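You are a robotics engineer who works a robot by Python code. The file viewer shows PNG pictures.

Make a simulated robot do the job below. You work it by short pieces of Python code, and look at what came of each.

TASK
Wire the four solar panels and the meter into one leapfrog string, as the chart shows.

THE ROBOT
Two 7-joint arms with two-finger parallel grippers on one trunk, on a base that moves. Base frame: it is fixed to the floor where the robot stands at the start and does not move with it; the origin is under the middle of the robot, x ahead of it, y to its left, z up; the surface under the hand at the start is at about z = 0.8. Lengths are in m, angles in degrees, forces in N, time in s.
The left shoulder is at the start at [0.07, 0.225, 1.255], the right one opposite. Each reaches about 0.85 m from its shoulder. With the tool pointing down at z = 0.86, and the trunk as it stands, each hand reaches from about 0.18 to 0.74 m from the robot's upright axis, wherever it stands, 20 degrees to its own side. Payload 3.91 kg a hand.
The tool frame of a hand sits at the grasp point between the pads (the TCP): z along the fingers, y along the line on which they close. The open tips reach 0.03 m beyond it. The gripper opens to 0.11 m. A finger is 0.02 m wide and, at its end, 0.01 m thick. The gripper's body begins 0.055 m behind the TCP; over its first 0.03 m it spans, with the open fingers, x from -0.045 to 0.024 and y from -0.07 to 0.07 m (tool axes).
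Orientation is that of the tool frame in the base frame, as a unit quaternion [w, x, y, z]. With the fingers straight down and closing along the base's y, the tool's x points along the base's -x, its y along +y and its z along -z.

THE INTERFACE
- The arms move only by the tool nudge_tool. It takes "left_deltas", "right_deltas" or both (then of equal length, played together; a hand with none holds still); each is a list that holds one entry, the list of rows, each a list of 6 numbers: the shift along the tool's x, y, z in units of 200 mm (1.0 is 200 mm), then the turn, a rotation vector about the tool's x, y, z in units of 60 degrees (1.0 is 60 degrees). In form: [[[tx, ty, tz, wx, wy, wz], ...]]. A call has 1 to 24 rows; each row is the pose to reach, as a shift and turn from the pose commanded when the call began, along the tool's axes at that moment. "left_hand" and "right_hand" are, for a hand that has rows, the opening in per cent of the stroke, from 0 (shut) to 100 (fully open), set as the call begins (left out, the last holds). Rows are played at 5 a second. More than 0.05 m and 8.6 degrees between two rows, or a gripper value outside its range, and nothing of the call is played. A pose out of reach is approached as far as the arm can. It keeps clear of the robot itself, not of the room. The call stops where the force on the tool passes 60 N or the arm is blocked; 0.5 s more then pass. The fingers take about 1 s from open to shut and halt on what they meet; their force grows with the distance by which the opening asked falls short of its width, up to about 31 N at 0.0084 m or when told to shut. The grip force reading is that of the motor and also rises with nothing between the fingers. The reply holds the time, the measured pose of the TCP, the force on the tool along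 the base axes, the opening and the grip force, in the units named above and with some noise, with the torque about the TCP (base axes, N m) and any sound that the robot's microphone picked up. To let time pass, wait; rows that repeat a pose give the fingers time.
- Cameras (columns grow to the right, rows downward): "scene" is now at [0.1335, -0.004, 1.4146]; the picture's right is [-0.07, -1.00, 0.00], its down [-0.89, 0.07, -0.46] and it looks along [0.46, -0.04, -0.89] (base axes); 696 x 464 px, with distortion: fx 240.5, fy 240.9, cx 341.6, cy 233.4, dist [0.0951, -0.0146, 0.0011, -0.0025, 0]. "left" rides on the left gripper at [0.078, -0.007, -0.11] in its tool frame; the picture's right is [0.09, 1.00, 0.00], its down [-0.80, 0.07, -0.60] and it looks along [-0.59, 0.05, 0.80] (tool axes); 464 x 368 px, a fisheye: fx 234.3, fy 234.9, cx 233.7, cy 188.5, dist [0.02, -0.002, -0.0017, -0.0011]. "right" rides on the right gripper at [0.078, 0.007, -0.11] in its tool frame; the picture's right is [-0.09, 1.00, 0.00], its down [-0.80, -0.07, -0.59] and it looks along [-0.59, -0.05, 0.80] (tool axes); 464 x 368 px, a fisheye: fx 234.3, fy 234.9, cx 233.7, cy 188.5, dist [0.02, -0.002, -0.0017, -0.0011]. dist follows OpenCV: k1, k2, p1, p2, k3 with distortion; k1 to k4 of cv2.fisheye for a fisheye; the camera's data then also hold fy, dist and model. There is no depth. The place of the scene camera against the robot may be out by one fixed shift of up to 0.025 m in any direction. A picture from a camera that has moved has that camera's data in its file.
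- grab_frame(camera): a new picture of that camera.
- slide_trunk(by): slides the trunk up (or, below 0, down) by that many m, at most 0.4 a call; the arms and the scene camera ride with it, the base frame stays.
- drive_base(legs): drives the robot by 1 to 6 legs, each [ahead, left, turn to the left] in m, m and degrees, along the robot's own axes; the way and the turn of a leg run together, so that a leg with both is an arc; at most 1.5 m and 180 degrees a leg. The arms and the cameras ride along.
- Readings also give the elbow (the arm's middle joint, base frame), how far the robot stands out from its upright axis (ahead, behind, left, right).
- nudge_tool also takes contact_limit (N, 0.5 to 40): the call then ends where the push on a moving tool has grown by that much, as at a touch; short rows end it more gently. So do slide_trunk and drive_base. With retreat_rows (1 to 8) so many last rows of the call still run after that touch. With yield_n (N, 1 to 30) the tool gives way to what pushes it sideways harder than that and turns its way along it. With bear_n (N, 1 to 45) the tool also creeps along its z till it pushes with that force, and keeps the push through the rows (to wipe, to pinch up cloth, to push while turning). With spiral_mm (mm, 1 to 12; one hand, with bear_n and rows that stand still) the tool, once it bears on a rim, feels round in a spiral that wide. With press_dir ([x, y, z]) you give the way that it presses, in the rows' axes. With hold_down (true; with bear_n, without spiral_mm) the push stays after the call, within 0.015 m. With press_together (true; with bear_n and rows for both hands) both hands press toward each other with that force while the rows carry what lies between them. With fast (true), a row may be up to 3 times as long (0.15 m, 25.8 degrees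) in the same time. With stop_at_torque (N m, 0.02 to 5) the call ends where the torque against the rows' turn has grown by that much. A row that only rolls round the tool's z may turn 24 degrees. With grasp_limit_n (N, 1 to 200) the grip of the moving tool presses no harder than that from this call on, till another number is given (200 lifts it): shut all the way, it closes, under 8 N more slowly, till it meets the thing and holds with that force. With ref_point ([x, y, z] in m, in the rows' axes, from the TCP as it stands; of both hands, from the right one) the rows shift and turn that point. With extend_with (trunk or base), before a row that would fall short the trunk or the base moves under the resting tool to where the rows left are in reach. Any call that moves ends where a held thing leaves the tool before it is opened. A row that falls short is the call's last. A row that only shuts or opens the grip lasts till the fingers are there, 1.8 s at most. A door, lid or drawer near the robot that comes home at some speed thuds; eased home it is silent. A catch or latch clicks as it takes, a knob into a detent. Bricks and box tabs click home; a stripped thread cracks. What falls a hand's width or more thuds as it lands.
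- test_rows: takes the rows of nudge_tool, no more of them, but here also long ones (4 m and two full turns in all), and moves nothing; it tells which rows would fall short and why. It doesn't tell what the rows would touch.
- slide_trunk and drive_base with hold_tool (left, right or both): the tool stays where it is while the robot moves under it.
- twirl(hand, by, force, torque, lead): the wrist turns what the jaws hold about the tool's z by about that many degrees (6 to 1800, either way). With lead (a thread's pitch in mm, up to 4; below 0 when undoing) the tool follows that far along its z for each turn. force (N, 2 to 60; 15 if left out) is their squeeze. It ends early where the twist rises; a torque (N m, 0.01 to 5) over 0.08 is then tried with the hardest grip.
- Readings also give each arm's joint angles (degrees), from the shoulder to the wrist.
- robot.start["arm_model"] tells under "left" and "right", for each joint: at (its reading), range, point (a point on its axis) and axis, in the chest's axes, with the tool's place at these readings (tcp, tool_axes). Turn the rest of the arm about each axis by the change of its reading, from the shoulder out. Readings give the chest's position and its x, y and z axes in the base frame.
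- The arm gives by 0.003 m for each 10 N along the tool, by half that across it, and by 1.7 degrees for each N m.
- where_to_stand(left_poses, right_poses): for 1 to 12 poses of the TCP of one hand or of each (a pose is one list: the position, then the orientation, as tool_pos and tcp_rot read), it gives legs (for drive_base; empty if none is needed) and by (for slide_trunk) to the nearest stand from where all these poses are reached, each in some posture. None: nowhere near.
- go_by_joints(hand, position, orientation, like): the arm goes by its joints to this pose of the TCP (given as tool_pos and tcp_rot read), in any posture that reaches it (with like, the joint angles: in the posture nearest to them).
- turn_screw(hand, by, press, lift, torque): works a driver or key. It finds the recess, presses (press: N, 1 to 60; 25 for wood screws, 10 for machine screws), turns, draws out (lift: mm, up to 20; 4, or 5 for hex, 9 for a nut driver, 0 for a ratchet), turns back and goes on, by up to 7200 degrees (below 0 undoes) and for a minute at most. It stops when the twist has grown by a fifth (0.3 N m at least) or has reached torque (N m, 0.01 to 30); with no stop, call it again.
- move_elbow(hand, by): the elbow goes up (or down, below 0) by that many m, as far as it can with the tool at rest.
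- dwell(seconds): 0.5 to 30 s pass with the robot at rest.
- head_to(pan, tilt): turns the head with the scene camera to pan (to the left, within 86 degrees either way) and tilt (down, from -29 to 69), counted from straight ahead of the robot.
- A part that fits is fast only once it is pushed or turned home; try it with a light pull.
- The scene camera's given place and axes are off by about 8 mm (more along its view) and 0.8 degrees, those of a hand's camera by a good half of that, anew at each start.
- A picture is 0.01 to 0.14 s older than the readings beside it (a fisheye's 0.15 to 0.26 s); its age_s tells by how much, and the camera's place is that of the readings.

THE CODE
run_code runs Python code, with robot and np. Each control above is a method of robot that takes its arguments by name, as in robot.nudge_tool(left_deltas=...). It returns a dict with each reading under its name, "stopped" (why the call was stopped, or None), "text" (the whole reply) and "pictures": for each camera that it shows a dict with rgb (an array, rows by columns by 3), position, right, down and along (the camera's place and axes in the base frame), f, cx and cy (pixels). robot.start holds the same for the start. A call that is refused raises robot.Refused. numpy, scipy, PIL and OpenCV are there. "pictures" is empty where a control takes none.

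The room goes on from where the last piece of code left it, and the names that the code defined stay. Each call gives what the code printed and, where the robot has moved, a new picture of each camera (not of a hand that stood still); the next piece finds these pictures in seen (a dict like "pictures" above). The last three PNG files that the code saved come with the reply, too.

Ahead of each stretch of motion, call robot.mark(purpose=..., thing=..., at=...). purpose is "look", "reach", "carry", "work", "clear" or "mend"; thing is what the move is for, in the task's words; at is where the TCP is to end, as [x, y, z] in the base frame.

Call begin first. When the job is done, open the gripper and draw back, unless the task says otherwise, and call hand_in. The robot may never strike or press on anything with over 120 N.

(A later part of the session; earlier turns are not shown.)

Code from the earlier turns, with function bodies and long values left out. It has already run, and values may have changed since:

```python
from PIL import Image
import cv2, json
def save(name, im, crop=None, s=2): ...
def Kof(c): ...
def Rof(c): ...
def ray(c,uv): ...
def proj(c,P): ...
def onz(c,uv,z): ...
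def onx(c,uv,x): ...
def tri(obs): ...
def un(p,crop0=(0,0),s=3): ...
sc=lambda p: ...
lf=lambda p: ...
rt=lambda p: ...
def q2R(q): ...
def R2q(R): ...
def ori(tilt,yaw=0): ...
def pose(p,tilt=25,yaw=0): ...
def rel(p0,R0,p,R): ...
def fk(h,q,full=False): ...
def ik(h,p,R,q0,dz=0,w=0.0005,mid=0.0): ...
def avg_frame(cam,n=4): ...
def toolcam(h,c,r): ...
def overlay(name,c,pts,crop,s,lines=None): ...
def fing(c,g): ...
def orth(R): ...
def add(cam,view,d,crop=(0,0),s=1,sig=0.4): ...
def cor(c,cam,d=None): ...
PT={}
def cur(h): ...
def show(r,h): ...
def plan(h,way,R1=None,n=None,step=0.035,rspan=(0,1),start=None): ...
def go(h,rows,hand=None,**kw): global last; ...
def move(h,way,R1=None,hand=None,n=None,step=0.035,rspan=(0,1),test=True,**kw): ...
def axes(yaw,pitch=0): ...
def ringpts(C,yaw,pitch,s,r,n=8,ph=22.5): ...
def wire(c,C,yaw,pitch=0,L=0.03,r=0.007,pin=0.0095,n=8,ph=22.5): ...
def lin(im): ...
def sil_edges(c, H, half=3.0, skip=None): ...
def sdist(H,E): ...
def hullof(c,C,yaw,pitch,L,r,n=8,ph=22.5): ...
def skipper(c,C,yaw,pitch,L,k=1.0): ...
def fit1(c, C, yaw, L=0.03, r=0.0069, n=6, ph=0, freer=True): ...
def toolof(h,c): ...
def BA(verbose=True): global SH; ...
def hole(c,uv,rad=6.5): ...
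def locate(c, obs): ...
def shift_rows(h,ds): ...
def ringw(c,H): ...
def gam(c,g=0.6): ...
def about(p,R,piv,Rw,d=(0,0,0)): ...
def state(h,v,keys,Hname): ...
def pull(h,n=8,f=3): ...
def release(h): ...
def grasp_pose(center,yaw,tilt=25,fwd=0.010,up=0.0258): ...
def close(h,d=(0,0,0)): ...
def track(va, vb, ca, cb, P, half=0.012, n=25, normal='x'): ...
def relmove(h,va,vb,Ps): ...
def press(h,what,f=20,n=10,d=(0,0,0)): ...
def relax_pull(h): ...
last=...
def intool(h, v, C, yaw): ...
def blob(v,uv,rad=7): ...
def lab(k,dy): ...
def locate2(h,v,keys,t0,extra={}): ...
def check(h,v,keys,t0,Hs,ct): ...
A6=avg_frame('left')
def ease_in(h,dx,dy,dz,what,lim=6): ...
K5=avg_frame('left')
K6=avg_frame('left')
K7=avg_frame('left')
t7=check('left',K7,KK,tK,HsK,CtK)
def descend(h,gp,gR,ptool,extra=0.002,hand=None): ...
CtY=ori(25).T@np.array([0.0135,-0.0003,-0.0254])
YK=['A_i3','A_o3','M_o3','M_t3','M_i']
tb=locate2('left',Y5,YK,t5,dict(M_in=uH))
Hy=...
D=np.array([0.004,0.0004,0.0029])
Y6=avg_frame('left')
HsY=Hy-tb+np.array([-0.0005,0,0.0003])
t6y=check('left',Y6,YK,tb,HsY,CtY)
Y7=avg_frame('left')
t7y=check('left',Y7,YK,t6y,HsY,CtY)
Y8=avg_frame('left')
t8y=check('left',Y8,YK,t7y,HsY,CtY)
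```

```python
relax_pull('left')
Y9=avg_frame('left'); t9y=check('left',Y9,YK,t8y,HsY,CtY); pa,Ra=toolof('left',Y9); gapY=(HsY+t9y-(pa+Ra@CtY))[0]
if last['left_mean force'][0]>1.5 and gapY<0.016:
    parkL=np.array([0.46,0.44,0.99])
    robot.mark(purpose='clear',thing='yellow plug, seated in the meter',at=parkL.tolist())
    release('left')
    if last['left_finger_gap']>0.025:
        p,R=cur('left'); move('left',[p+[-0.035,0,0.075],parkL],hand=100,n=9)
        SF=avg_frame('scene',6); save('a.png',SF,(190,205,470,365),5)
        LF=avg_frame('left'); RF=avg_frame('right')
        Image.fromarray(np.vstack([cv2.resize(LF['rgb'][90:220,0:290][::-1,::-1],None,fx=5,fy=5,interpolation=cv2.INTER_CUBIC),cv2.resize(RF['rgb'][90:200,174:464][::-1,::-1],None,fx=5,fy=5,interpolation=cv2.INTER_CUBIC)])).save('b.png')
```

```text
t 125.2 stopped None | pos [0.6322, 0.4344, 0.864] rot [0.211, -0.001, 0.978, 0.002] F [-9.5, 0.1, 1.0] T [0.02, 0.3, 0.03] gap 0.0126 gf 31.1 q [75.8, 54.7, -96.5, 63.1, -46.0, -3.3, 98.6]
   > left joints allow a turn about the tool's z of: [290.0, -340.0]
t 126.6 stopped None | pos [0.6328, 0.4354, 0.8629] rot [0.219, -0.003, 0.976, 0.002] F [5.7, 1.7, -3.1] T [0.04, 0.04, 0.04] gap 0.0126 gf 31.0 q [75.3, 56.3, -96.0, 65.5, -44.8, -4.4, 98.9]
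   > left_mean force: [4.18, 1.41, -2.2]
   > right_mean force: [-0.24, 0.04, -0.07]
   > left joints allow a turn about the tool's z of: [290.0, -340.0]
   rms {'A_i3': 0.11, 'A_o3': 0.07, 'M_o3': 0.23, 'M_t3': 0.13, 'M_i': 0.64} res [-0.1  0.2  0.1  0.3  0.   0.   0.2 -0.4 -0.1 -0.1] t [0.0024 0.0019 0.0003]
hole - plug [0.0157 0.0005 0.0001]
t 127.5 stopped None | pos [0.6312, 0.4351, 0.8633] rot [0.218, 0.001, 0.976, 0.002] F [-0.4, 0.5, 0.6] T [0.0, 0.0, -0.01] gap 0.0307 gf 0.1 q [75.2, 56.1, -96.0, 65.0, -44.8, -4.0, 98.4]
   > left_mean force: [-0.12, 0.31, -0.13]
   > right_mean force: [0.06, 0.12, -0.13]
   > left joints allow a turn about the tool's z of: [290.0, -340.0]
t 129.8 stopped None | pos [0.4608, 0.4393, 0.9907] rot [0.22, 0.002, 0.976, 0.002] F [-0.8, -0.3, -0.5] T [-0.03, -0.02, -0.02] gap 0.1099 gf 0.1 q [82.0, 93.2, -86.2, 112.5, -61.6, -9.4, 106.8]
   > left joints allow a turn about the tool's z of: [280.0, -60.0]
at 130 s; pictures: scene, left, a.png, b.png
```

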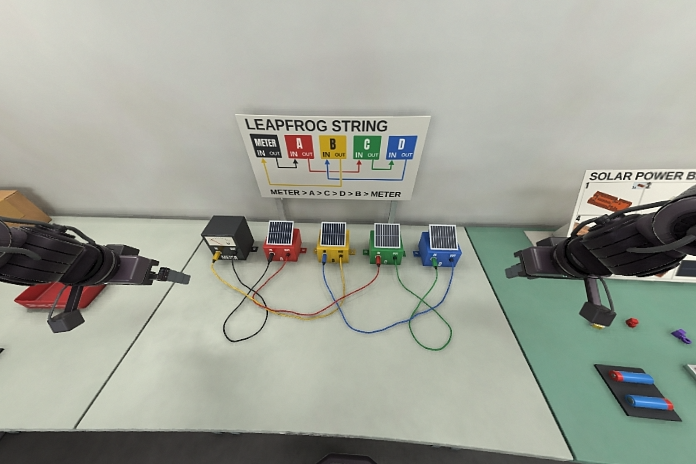

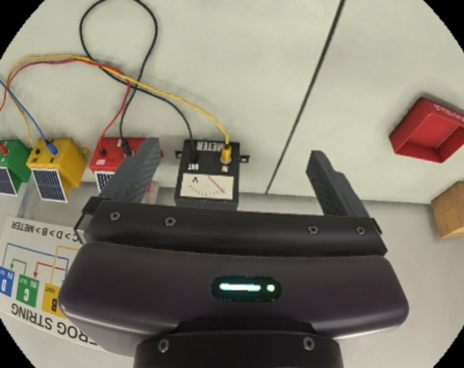

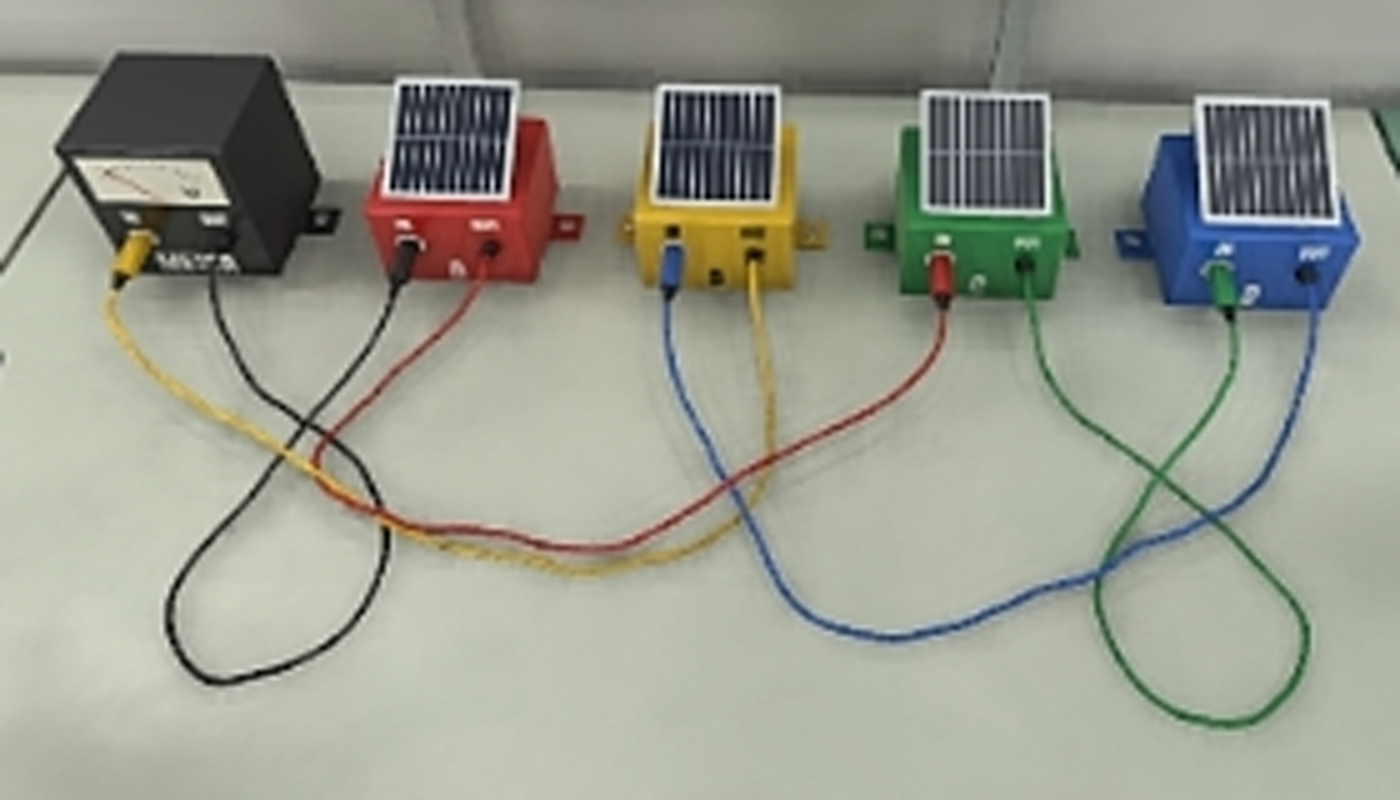

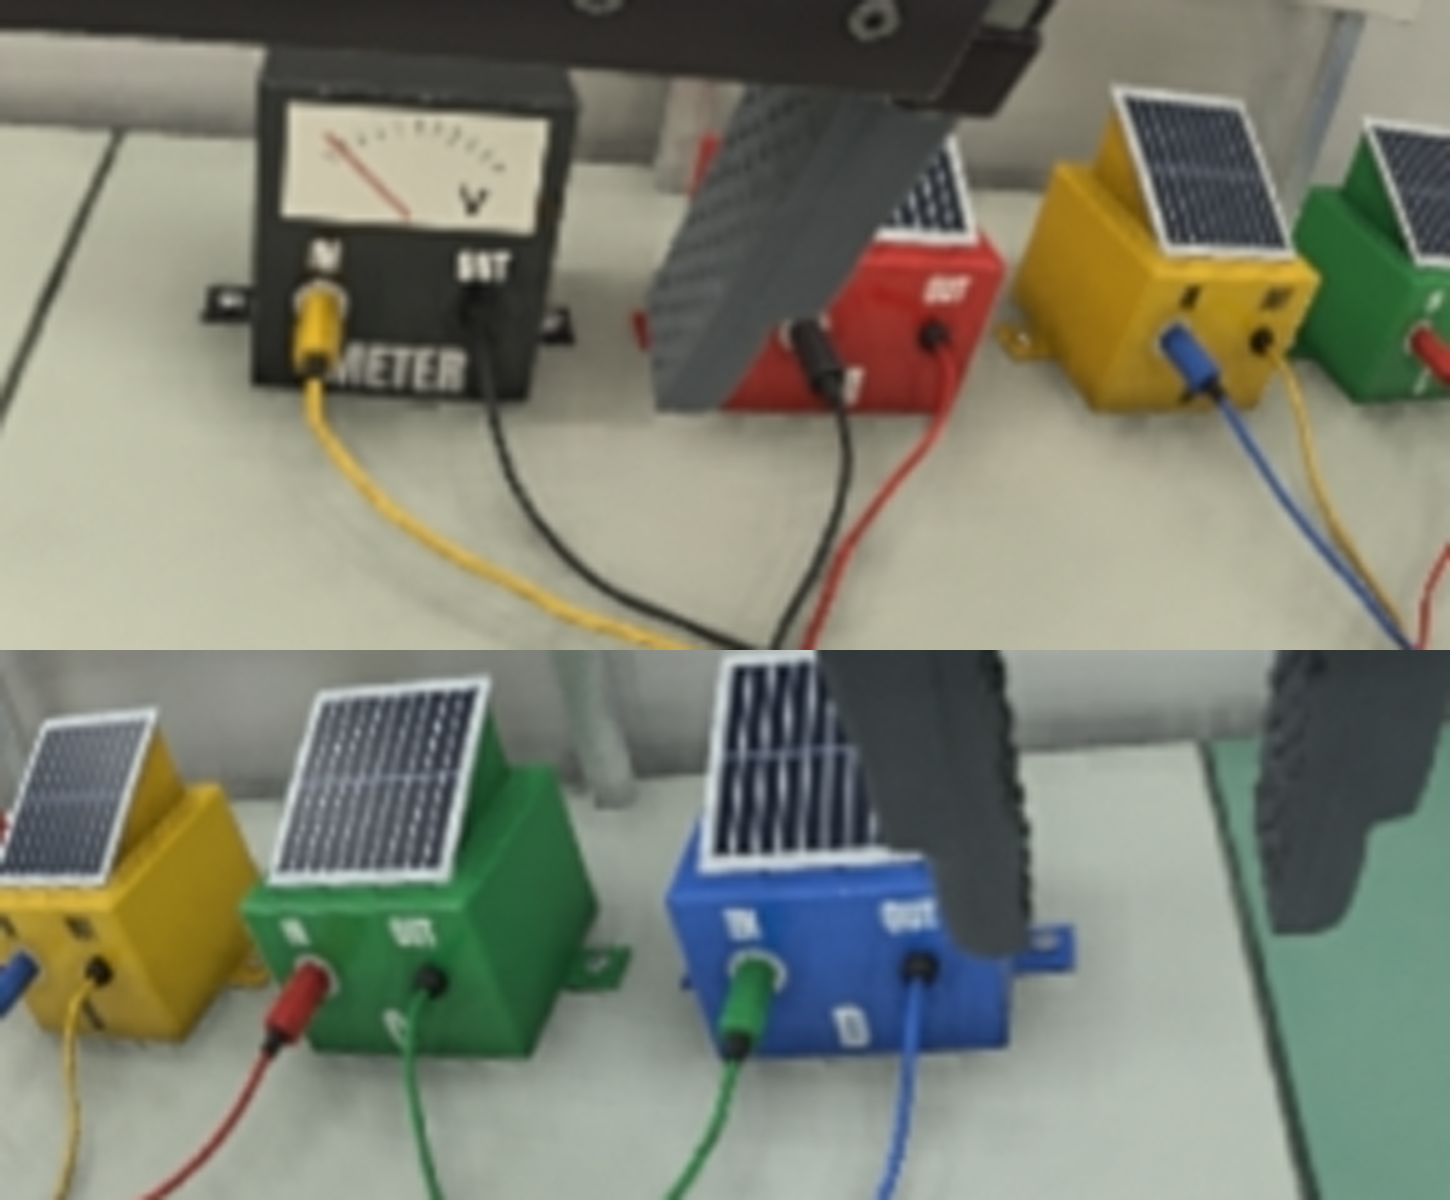

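```python
def rect(v,h,t,y0,y1,z0,z1,x=0.66,res=0.0002):
    c=cor(v,h); Y,Z=np.meshgrid(np.arange(y1,y0,-res),np.arange(z1,z0,-res)); Q=np.stack([0*Y+x,Y,Z],-1).reshape(-1,3)+t
    u=proj(c,Q).astype(np.float32); return cv2.remap(np.asarray(v['rgb']),u[:,0].reshape(Y.shape),u[:,1].reshape(Y.shape),cv2.INTER_CUBIC)
Image.fromarray(np.hstack([rect(K7,'left',t7,0.355,0.465,0.855,0.925),rect(LF,'left',np.array([0.002,0.001,0]),0.355,0.465,0.855,0.925)])).save('a.png')
def seat(v,h,k,t):
    c=cor(v,h); C=PT[k]+t+[-0.015,0,0]; uv=proj(c,C)[0]; x0=int(np.clip(uv[0]-20,0,424)); y0=int(uv[1]-20)
    return overlay(None,gam(c,0.8),[],(x0,y0,x0+40,y0+40),8,wire(c,C,0,0,0.03,0.0066,n=8,ph=0)[:1]+ringw(c,PT[k]+t)[1:])
tL=locate2('left',LF,['M_o','M_i','A_o2','B_o2','B_i2'],np.array([0.002,0.001,0])); tR=locate2('right',RF,['C_o','C_i','D_i','B_o'],np.zeros(3))
Image.fromarray(np.hstack([seat(LF,'left','M_in',tL),seat(LF,'left','A_in',tL),seat(LF,'left','B_in',tL),seat(RF,'right','C_in',tR),seat(RF,'right','D_in',tR)])).save('b.png')
```

```text
rms {'M_o': 0.39, 'M_i': 0.32, 'A_o2': 0.51, 'B_o2': 0.39, 'B_i2': 0.43} res [ 0.   0.   0.  -0.2 -0.2  0.1  0.1  0.1  0.   0. ] t [ 0.0004  0.0007 -0.0011]
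   rms {'C_o': 0.39, 'C_i': 0.31, 'D_i': 0.42, 'B_o': 0.68} res [-0.   0.1 -0.2 -0.1  0.1 -0.   0.2  0.1] t [-0.0004 -0.0022  0.0018]
at 130 s; pictures: a.png, b.png
```

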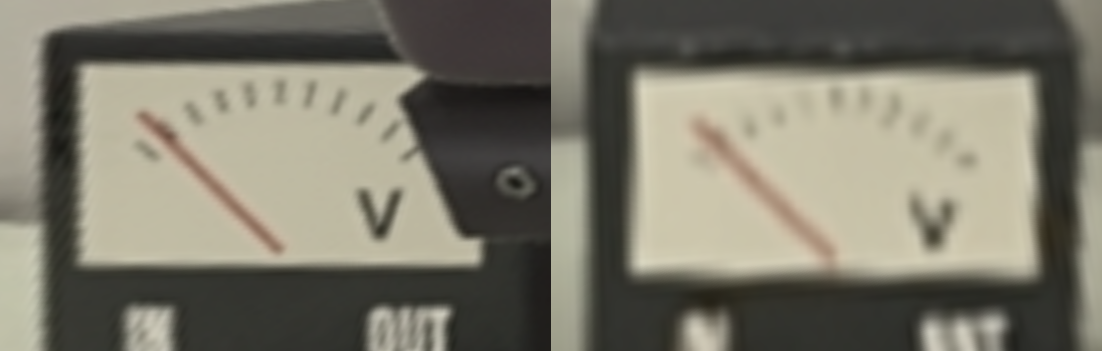

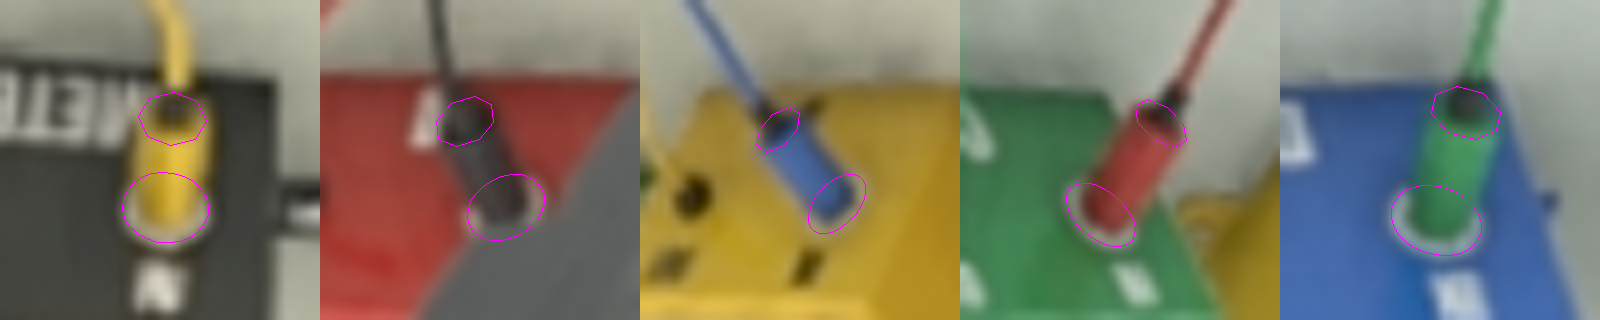

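Request:
hand_in()

```text
Handed in.
```

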